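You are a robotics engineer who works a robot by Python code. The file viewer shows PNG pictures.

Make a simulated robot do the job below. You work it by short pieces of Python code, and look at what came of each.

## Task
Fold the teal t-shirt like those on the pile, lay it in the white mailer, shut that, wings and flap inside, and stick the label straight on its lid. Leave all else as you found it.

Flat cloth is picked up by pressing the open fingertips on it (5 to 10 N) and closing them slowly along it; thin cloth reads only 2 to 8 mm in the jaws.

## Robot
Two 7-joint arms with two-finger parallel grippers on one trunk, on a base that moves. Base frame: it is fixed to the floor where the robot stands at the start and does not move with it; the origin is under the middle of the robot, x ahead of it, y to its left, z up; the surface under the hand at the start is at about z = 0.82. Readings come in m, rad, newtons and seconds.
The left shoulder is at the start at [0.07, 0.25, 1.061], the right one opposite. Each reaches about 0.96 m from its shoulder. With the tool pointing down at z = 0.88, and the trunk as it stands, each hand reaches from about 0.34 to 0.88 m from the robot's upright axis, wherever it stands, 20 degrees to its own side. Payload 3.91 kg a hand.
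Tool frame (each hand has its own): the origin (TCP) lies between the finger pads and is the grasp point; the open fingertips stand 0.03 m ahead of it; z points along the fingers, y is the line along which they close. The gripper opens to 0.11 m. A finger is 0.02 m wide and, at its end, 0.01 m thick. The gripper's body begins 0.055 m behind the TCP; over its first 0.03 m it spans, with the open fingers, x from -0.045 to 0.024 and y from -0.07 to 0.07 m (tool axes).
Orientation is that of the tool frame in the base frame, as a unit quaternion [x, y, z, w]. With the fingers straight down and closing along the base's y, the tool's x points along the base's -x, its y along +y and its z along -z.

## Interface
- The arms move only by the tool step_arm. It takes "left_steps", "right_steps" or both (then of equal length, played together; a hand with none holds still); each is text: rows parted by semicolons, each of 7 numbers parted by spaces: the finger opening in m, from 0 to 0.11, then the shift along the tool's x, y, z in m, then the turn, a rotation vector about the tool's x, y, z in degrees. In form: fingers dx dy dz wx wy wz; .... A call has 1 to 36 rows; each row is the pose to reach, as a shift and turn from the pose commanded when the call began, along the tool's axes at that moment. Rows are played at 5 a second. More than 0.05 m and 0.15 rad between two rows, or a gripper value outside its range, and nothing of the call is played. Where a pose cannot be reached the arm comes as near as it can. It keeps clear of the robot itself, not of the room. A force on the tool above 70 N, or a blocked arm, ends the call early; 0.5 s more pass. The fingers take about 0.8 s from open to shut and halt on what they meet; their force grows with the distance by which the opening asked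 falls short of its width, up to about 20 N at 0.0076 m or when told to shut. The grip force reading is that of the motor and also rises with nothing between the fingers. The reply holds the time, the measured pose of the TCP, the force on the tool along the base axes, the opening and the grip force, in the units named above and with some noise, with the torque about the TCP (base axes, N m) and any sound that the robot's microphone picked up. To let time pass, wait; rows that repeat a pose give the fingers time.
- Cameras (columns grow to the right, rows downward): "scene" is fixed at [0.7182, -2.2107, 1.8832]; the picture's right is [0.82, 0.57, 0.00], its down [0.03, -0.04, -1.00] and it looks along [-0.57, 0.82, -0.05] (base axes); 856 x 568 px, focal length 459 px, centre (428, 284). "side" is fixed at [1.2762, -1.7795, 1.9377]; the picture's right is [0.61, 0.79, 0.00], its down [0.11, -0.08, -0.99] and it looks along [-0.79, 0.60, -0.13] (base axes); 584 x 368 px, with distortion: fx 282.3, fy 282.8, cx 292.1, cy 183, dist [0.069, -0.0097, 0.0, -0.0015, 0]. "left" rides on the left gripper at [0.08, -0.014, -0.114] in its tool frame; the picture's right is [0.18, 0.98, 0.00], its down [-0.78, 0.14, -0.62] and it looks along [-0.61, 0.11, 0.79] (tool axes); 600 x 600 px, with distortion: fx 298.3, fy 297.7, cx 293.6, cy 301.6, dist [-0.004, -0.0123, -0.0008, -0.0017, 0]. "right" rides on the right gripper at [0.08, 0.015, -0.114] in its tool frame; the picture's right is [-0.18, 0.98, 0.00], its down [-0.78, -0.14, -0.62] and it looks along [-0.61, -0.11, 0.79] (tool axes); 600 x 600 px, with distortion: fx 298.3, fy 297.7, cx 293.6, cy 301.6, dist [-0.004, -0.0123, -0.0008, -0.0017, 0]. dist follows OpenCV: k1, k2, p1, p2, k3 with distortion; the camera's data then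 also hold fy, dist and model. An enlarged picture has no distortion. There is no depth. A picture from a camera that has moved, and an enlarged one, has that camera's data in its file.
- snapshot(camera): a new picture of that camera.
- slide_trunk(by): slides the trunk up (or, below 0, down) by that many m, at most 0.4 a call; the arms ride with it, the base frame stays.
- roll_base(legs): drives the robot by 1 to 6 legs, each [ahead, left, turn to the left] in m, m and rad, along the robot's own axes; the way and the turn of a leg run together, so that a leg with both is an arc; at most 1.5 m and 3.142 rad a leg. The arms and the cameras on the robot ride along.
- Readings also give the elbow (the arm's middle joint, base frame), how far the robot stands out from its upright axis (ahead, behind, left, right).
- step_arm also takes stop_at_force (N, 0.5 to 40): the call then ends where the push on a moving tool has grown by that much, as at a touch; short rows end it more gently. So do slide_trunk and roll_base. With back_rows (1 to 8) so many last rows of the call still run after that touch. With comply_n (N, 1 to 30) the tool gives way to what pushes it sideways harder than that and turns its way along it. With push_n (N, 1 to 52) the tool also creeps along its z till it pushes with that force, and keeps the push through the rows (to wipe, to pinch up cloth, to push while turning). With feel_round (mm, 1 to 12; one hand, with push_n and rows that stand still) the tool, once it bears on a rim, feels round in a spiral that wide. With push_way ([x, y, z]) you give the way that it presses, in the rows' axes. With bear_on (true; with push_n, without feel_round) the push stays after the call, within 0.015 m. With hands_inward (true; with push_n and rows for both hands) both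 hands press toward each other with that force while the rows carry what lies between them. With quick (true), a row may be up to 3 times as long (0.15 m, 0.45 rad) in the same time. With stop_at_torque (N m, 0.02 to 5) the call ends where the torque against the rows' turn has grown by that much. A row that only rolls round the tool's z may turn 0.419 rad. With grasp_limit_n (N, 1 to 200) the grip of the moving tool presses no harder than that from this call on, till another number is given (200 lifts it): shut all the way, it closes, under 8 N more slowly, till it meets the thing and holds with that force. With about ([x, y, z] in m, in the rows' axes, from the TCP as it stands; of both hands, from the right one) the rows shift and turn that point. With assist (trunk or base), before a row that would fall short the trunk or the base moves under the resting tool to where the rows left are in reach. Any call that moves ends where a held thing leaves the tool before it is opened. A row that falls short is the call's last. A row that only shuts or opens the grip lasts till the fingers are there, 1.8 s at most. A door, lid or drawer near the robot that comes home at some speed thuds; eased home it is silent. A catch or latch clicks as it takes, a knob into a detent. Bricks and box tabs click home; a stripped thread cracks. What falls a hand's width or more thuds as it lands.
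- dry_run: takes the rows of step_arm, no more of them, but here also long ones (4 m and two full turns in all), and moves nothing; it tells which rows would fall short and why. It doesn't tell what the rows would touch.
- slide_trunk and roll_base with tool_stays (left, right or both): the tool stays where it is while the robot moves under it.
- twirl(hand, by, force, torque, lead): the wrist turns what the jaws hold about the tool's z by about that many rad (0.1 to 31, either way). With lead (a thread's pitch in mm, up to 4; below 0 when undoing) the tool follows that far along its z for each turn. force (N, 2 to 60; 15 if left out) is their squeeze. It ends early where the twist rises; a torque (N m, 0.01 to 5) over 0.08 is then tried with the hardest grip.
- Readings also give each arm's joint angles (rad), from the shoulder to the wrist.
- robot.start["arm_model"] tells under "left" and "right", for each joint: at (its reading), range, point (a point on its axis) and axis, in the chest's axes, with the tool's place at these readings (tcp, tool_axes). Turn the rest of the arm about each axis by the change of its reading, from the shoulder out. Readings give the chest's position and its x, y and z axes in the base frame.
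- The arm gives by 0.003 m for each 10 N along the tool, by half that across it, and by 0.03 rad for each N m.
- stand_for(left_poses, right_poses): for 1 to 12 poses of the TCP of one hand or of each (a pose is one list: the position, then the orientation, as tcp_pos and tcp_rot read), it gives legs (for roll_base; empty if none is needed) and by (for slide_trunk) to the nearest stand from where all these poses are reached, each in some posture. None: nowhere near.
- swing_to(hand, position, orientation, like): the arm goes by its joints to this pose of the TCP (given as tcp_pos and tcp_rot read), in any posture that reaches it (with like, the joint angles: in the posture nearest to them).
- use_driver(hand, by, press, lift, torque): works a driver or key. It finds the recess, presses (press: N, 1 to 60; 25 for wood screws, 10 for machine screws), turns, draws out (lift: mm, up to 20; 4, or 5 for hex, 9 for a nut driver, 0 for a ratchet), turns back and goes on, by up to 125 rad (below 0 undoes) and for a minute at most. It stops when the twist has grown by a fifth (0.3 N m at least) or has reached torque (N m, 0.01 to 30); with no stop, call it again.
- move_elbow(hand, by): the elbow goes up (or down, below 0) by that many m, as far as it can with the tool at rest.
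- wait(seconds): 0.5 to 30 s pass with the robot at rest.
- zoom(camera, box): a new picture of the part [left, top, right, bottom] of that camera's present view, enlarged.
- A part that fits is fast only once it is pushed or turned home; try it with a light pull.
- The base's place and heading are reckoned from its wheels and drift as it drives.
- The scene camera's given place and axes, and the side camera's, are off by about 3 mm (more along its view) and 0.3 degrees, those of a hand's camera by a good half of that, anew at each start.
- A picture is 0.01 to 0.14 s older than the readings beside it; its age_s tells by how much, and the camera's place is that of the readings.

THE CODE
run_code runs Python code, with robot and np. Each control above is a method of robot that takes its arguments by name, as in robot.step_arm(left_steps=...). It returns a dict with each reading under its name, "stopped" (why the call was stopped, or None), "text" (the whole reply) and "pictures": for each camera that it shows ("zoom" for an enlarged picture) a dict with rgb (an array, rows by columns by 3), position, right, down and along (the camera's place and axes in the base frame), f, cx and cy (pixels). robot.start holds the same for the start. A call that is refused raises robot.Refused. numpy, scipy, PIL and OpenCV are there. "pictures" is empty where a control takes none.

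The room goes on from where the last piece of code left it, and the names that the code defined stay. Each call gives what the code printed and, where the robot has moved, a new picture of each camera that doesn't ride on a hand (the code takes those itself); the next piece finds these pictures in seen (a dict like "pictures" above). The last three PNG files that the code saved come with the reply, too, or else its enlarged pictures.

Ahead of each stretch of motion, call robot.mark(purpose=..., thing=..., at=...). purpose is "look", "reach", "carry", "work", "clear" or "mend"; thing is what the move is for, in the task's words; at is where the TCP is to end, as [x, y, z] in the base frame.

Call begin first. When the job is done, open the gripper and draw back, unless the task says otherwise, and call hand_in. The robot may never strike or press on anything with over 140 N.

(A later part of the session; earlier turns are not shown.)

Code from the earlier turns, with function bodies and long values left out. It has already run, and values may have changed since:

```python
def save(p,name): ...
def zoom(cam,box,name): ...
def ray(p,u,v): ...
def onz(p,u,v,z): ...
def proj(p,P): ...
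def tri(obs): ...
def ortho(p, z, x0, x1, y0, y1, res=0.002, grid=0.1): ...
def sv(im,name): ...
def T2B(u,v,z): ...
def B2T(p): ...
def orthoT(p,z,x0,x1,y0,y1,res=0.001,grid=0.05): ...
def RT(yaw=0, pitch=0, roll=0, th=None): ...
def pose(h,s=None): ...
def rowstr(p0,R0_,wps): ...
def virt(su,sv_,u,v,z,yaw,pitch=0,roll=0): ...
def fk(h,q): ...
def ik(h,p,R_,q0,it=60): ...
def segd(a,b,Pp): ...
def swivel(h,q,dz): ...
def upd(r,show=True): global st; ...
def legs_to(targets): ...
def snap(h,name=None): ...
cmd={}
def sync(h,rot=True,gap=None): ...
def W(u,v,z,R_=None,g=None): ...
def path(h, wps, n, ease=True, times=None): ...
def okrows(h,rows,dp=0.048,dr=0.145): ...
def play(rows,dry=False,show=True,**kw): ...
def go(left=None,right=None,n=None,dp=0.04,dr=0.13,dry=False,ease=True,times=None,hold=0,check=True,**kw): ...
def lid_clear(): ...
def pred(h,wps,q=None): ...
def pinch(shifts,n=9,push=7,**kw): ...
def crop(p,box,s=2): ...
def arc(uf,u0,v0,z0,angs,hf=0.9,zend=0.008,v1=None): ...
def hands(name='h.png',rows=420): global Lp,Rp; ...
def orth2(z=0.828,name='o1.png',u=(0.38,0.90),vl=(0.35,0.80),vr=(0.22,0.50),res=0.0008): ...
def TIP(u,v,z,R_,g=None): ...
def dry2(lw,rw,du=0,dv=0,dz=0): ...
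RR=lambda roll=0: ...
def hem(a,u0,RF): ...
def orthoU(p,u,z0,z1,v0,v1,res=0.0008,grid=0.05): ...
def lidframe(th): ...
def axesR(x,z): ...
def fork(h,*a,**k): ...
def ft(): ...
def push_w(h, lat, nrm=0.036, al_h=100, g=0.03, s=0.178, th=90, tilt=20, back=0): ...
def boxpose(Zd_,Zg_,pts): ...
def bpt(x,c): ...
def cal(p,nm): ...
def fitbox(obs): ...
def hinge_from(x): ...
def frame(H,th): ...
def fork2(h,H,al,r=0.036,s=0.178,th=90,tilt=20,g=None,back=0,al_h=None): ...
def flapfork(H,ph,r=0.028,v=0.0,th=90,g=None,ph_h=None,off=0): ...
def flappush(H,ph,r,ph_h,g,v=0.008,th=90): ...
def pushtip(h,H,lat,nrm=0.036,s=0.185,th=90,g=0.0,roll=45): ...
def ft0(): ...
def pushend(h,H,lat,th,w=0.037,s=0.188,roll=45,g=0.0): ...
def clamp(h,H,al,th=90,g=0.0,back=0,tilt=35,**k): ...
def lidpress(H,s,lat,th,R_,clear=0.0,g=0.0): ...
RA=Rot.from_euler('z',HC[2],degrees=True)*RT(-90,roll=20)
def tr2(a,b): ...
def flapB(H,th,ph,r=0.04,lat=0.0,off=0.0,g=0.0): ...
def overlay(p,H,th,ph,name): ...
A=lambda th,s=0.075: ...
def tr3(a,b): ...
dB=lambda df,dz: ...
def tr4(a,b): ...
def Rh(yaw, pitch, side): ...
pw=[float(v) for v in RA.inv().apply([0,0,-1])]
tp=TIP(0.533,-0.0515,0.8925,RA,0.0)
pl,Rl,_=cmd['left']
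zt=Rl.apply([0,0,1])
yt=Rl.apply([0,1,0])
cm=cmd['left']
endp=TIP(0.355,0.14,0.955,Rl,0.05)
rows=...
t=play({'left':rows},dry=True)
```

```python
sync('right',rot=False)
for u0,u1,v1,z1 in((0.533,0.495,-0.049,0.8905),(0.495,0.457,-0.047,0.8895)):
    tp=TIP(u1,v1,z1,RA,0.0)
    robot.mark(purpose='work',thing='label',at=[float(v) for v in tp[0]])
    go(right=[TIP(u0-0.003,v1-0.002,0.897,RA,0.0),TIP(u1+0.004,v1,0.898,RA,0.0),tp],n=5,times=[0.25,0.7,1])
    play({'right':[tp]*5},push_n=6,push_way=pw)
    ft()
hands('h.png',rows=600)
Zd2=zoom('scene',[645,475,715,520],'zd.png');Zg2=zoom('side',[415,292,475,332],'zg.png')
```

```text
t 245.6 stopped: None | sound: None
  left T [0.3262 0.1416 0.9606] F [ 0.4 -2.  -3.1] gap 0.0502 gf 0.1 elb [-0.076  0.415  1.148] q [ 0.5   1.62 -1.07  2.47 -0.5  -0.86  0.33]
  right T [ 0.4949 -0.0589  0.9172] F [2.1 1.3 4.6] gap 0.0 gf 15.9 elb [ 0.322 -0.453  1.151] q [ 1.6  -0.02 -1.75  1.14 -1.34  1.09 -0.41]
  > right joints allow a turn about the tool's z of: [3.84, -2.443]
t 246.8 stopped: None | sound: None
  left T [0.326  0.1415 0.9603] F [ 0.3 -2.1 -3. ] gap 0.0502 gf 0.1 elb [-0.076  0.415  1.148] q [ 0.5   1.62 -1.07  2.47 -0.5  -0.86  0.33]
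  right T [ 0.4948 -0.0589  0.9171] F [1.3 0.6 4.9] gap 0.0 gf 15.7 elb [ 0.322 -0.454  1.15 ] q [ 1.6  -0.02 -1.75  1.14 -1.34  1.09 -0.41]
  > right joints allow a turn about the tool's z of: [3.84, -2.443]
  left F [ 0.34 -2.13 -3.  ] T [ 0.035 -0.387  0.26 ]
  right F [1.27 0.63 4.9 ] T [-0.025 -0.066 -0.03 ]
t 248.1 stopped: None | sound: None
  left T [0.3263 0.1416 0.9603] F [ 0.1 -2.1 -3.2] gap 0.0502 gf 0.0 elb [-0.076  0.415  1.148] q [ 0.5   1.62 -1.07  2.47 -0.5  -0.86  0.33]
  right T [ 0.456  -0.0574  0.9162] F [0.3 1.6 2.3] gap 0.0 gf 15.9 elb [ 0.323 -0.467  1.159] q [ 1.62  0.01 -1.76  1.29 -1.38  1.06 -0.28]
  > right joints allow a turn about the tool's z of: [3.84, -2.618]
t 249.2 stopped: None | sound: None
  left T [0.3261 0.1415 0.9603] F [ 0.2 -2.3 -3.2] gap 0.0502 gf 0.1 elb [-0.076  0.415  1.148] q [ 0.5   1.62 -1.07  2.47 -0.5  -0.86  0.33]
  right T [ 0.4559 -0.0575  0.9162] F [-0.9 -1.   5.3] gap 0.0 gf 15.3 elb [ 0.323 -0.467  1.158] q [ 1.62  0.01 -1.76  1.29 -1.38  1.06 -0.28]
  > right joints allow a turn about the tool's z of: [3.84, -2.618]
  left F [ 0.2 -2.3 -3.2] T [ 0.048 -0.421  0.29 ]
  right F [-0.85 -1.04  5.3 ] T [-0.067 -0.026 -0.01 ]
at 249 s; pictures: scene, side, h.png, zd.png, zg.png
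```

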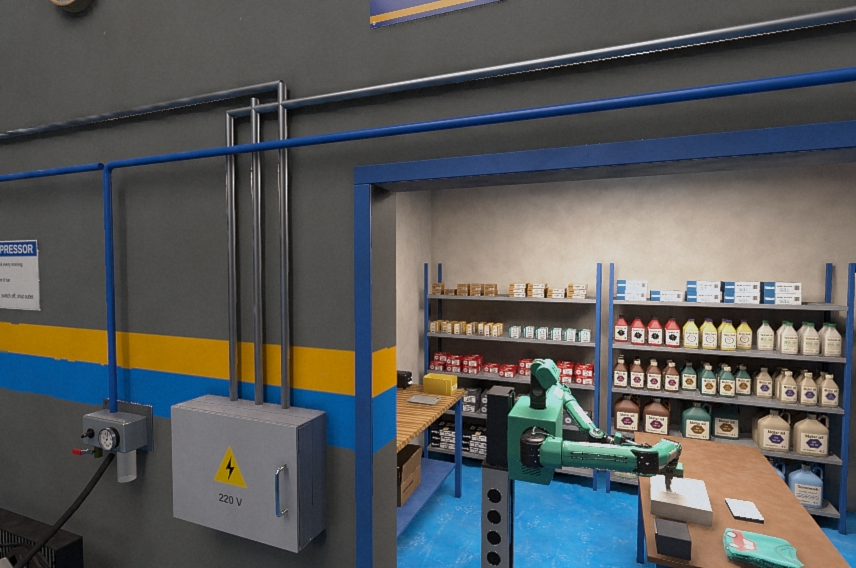

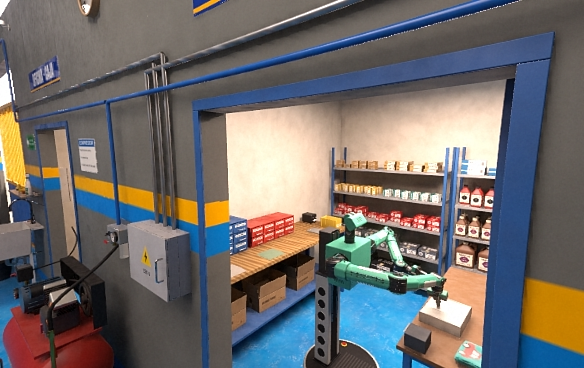

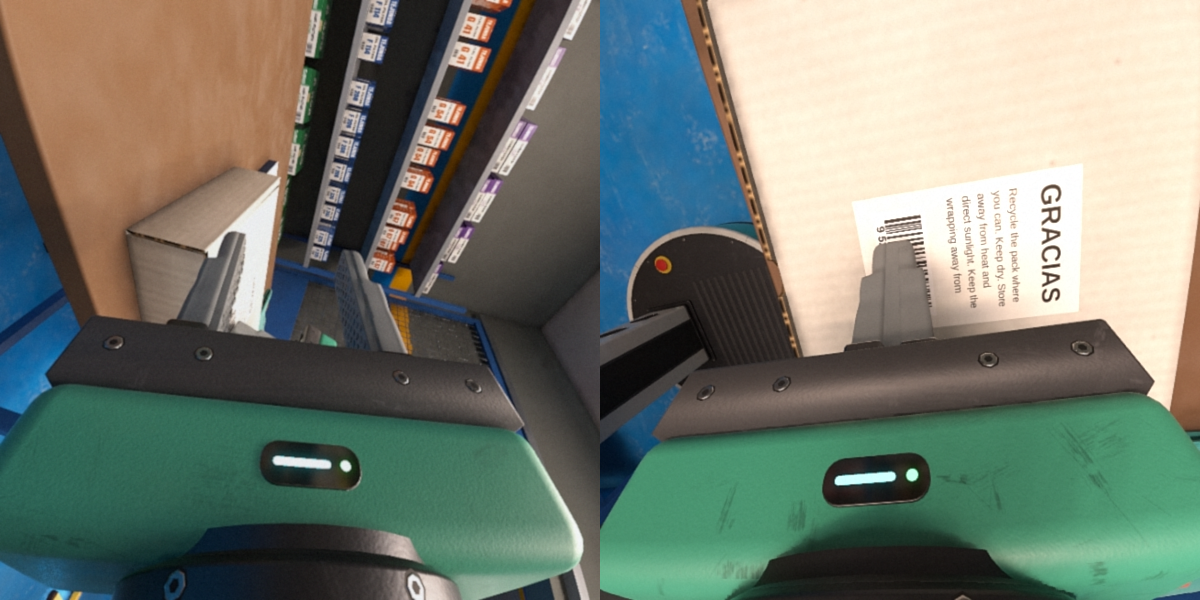

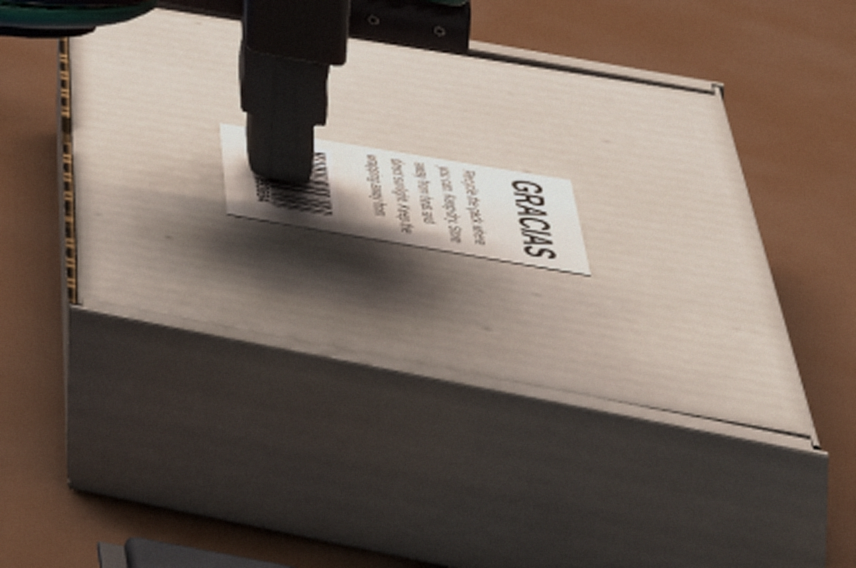

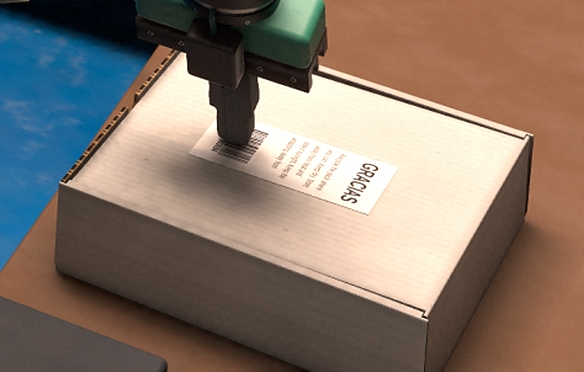

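```python
sync('right',rot=False)
endp=TIP(0.45,-0.19,1.03,RA,0.06)
robot.mark(purpose='clear',thing='label',at=[float(v) for v in endp[0]])
go(right=[TIP(0.456,-0.052,0.915,RA,0.0),TIP(0.455,-0.10,0.985,RA,0.03),endp],n=11,times=[0.25,0.62,1])
hands('h0.png',rows=600)
sv(orthoT(Rp,0.882,0.35,0.64,-0.22,0.11,0.0004),'or.png')
Zd2=zoom('scene',[645,468,718,528],'zd.png');Zg2=zoom('side',[415,292,475,340],'zg.png')
```

```text
t 251.9 stopped: None | sound: None
  left T [0.3262 0.1414 0.9603] F [ 0.3 -2.1 -3.1] gap 0.0502 gf 0.0 elb [-0.077  0.415  1.149] q [ 0.5   1.62 -1.08  2.47 -0.5  -0.86  0.33]
  right T [ 0.4485 -0.1999  1.0558] F [-0.2  0.2  0.2] gap 0.0598 gf 0.1 elb [ 0.294 -0.606  1.231] q [ 1.81  0.36 -1.65  1.58 -1.25  1.24 -0.32]
  > right joints allow a turn about the tool's z of: [4.014, -2.618]
at 252 s; pictures: scene, side, or.png, zd.png, zg.png
```

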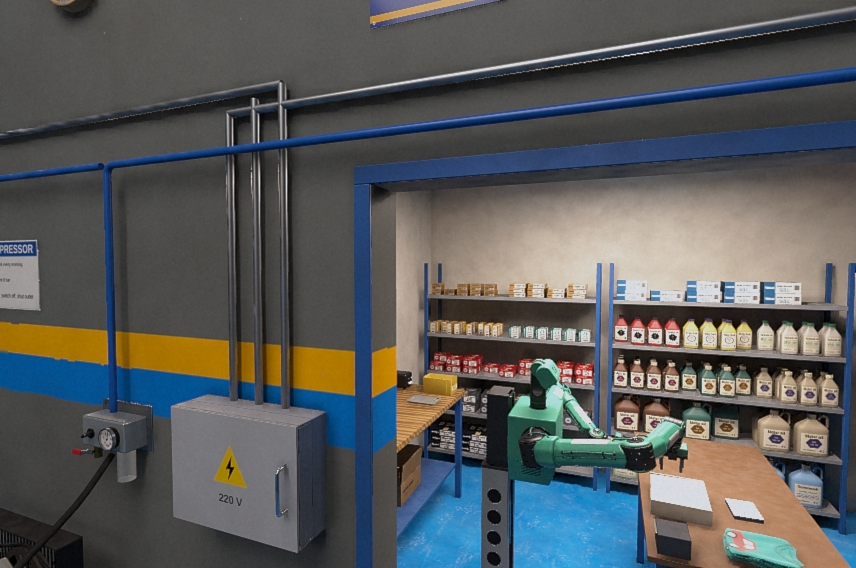

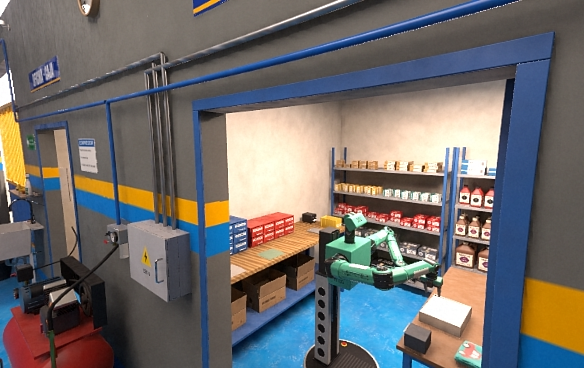

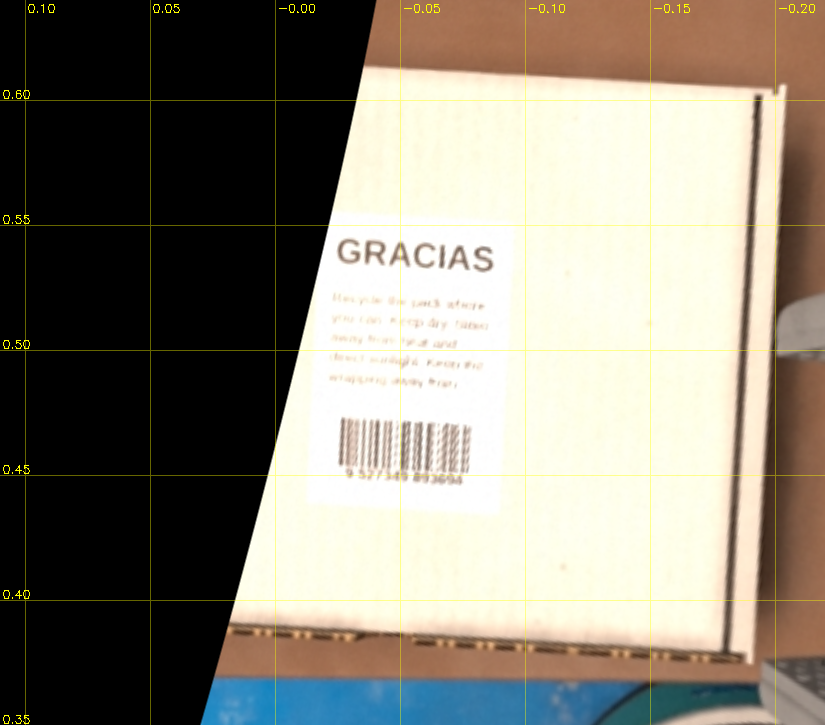

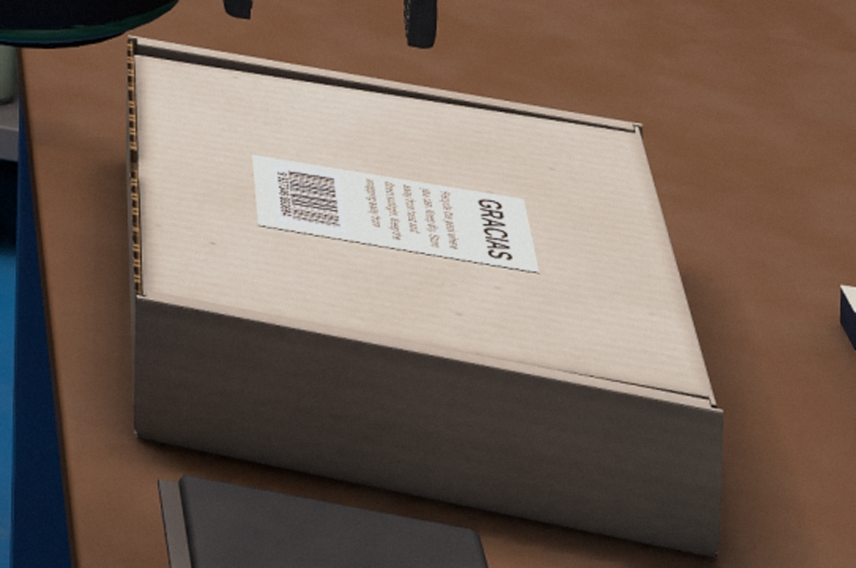

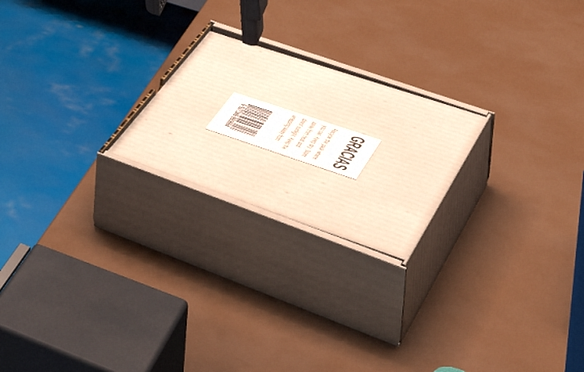

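```python
P={}
for nm,a,b in [('NL',(252,155),(233,92)),('NR',(259,226),(204,129)),('FL',(524,199),(380,139)),('FR',(538,272),(357,177)),('boxFRt',(136,296),(97,153)),('boxBRt',(722,410),(406,267)),('boxFLt',(128,36),(211,20)),('boxBLt',(642,125),(493,113)),('lidFL',(134,54),(210,31))]:
    r=tr2(a,b); P[nm]=B2T(r[0]); print(nm,P[nm],round(r[1][0],4))
ang=lambda a,b: np.degrees(np.arctan2(*(P[b]-P[a])[[1,0]]))
print('label',ang('NL','FL'),ang('NR','FR'),'box',ang('boxFRt','boxBRt'),ang('boxFLt','boxBLt'))
Zo=zoom('scene',[630,425,830,568],'zo.png')
Zq=zoom('scene',[660,482,696,506],'zq.png')
Zr=zoom('right',[150,0,400,180],'zr.png')
```

```text
NL [ 0.4359 -0.017   0.8828] 0.0002
NR [ 0.432  -0.0939  0.883 ] 0.0003
FL [ 0.5493 -0.025   0.8867] 0.0005
FR [ 0.5457 -0.0917  0.8833] 0.0009
boxFRt [ 0.374  -0.1876  0.8834] 0.0006
boxBRt [ 0.5995 -0.2001  0.8849] 0.0007
boxFLt [0.3895 0.0988 0.8837] 0.0003
boxBLt [0.6142 0.0795 0.8869] 0.0003
lidFL [0.3917 0.0875 0.8792] 0.0007
label -4.0307586657874195 1.0902154374962425 box -3.1713749153721427 -4.916385237476007
at 252 s; pictures: zo.png, zq.png, zr.png
```

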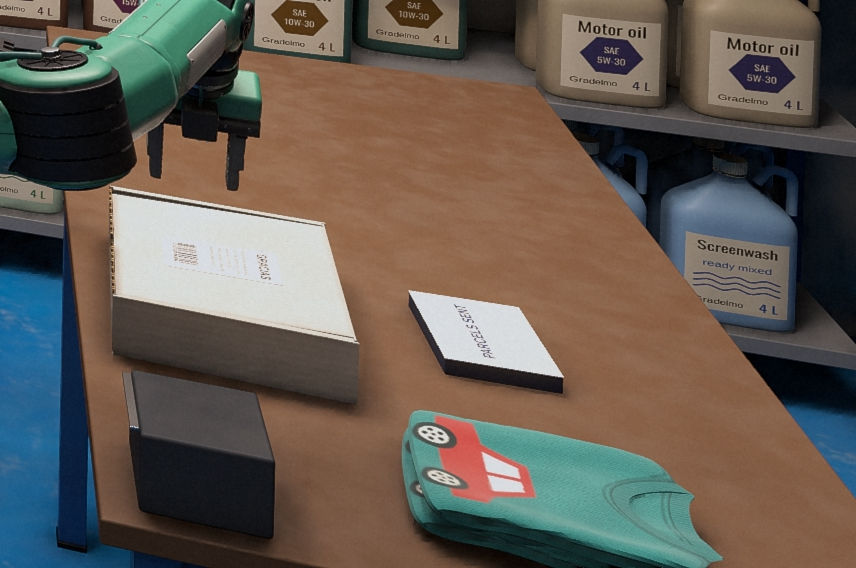

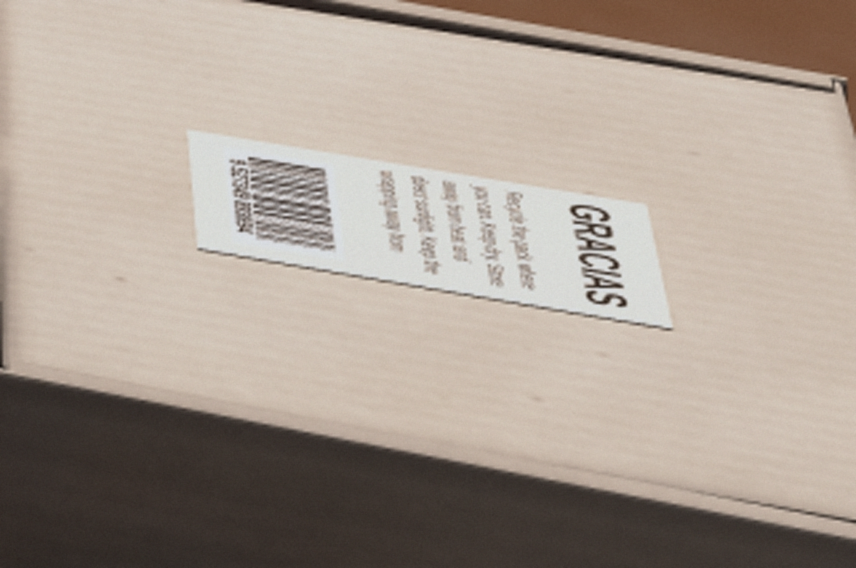

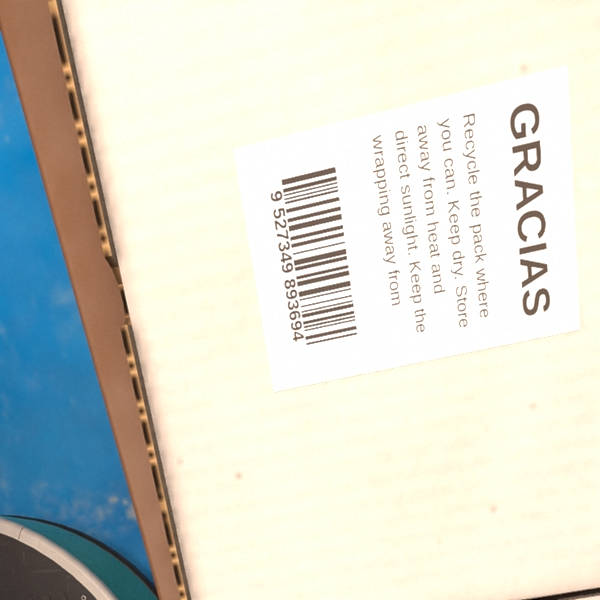

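```python
q=lambda u,v,z: B2T(onz(Zr,u,v,z))
NL,NR,FL,FR=q(234,148,0.881),q(273,391,0.881),q(567,66,0.883),q(581,331,0.883); w0,w1=q(55,0,0.884),q(183,598,0.884)
a2=lambda a,b: np.degrees(np.arctan2((b-a)[1],(b-a)[0]))
print(NL,NR,FL,FR); print('label long',a2(NL,FL),a2(NR,FR),'short',a2(NR,NL)-90,a2(FR,FL)-90,'front wall',a2(w1,w0)-90)
print('centre',(NL+NR+FL+FR)/4)
```

```text
[ 0.4398 -0.0123  0.881 ] [ 0.4346 -0.0893  0.881 ] [ 0.5554 -0.0192  0.883 ] [ 0.5514 -0.097   0.883 ]
label long -3.387613469591518 -3.7307044314150026 short -3.826678172304071 -2.9919560093109823 front wall -3.7430947604652403
centre [ 0.4953 -0.0545  0.882 ]
at 252 s; pictures: none, as the robot has not moved
```

Request:
hand_in()

```text
Handed in.
```

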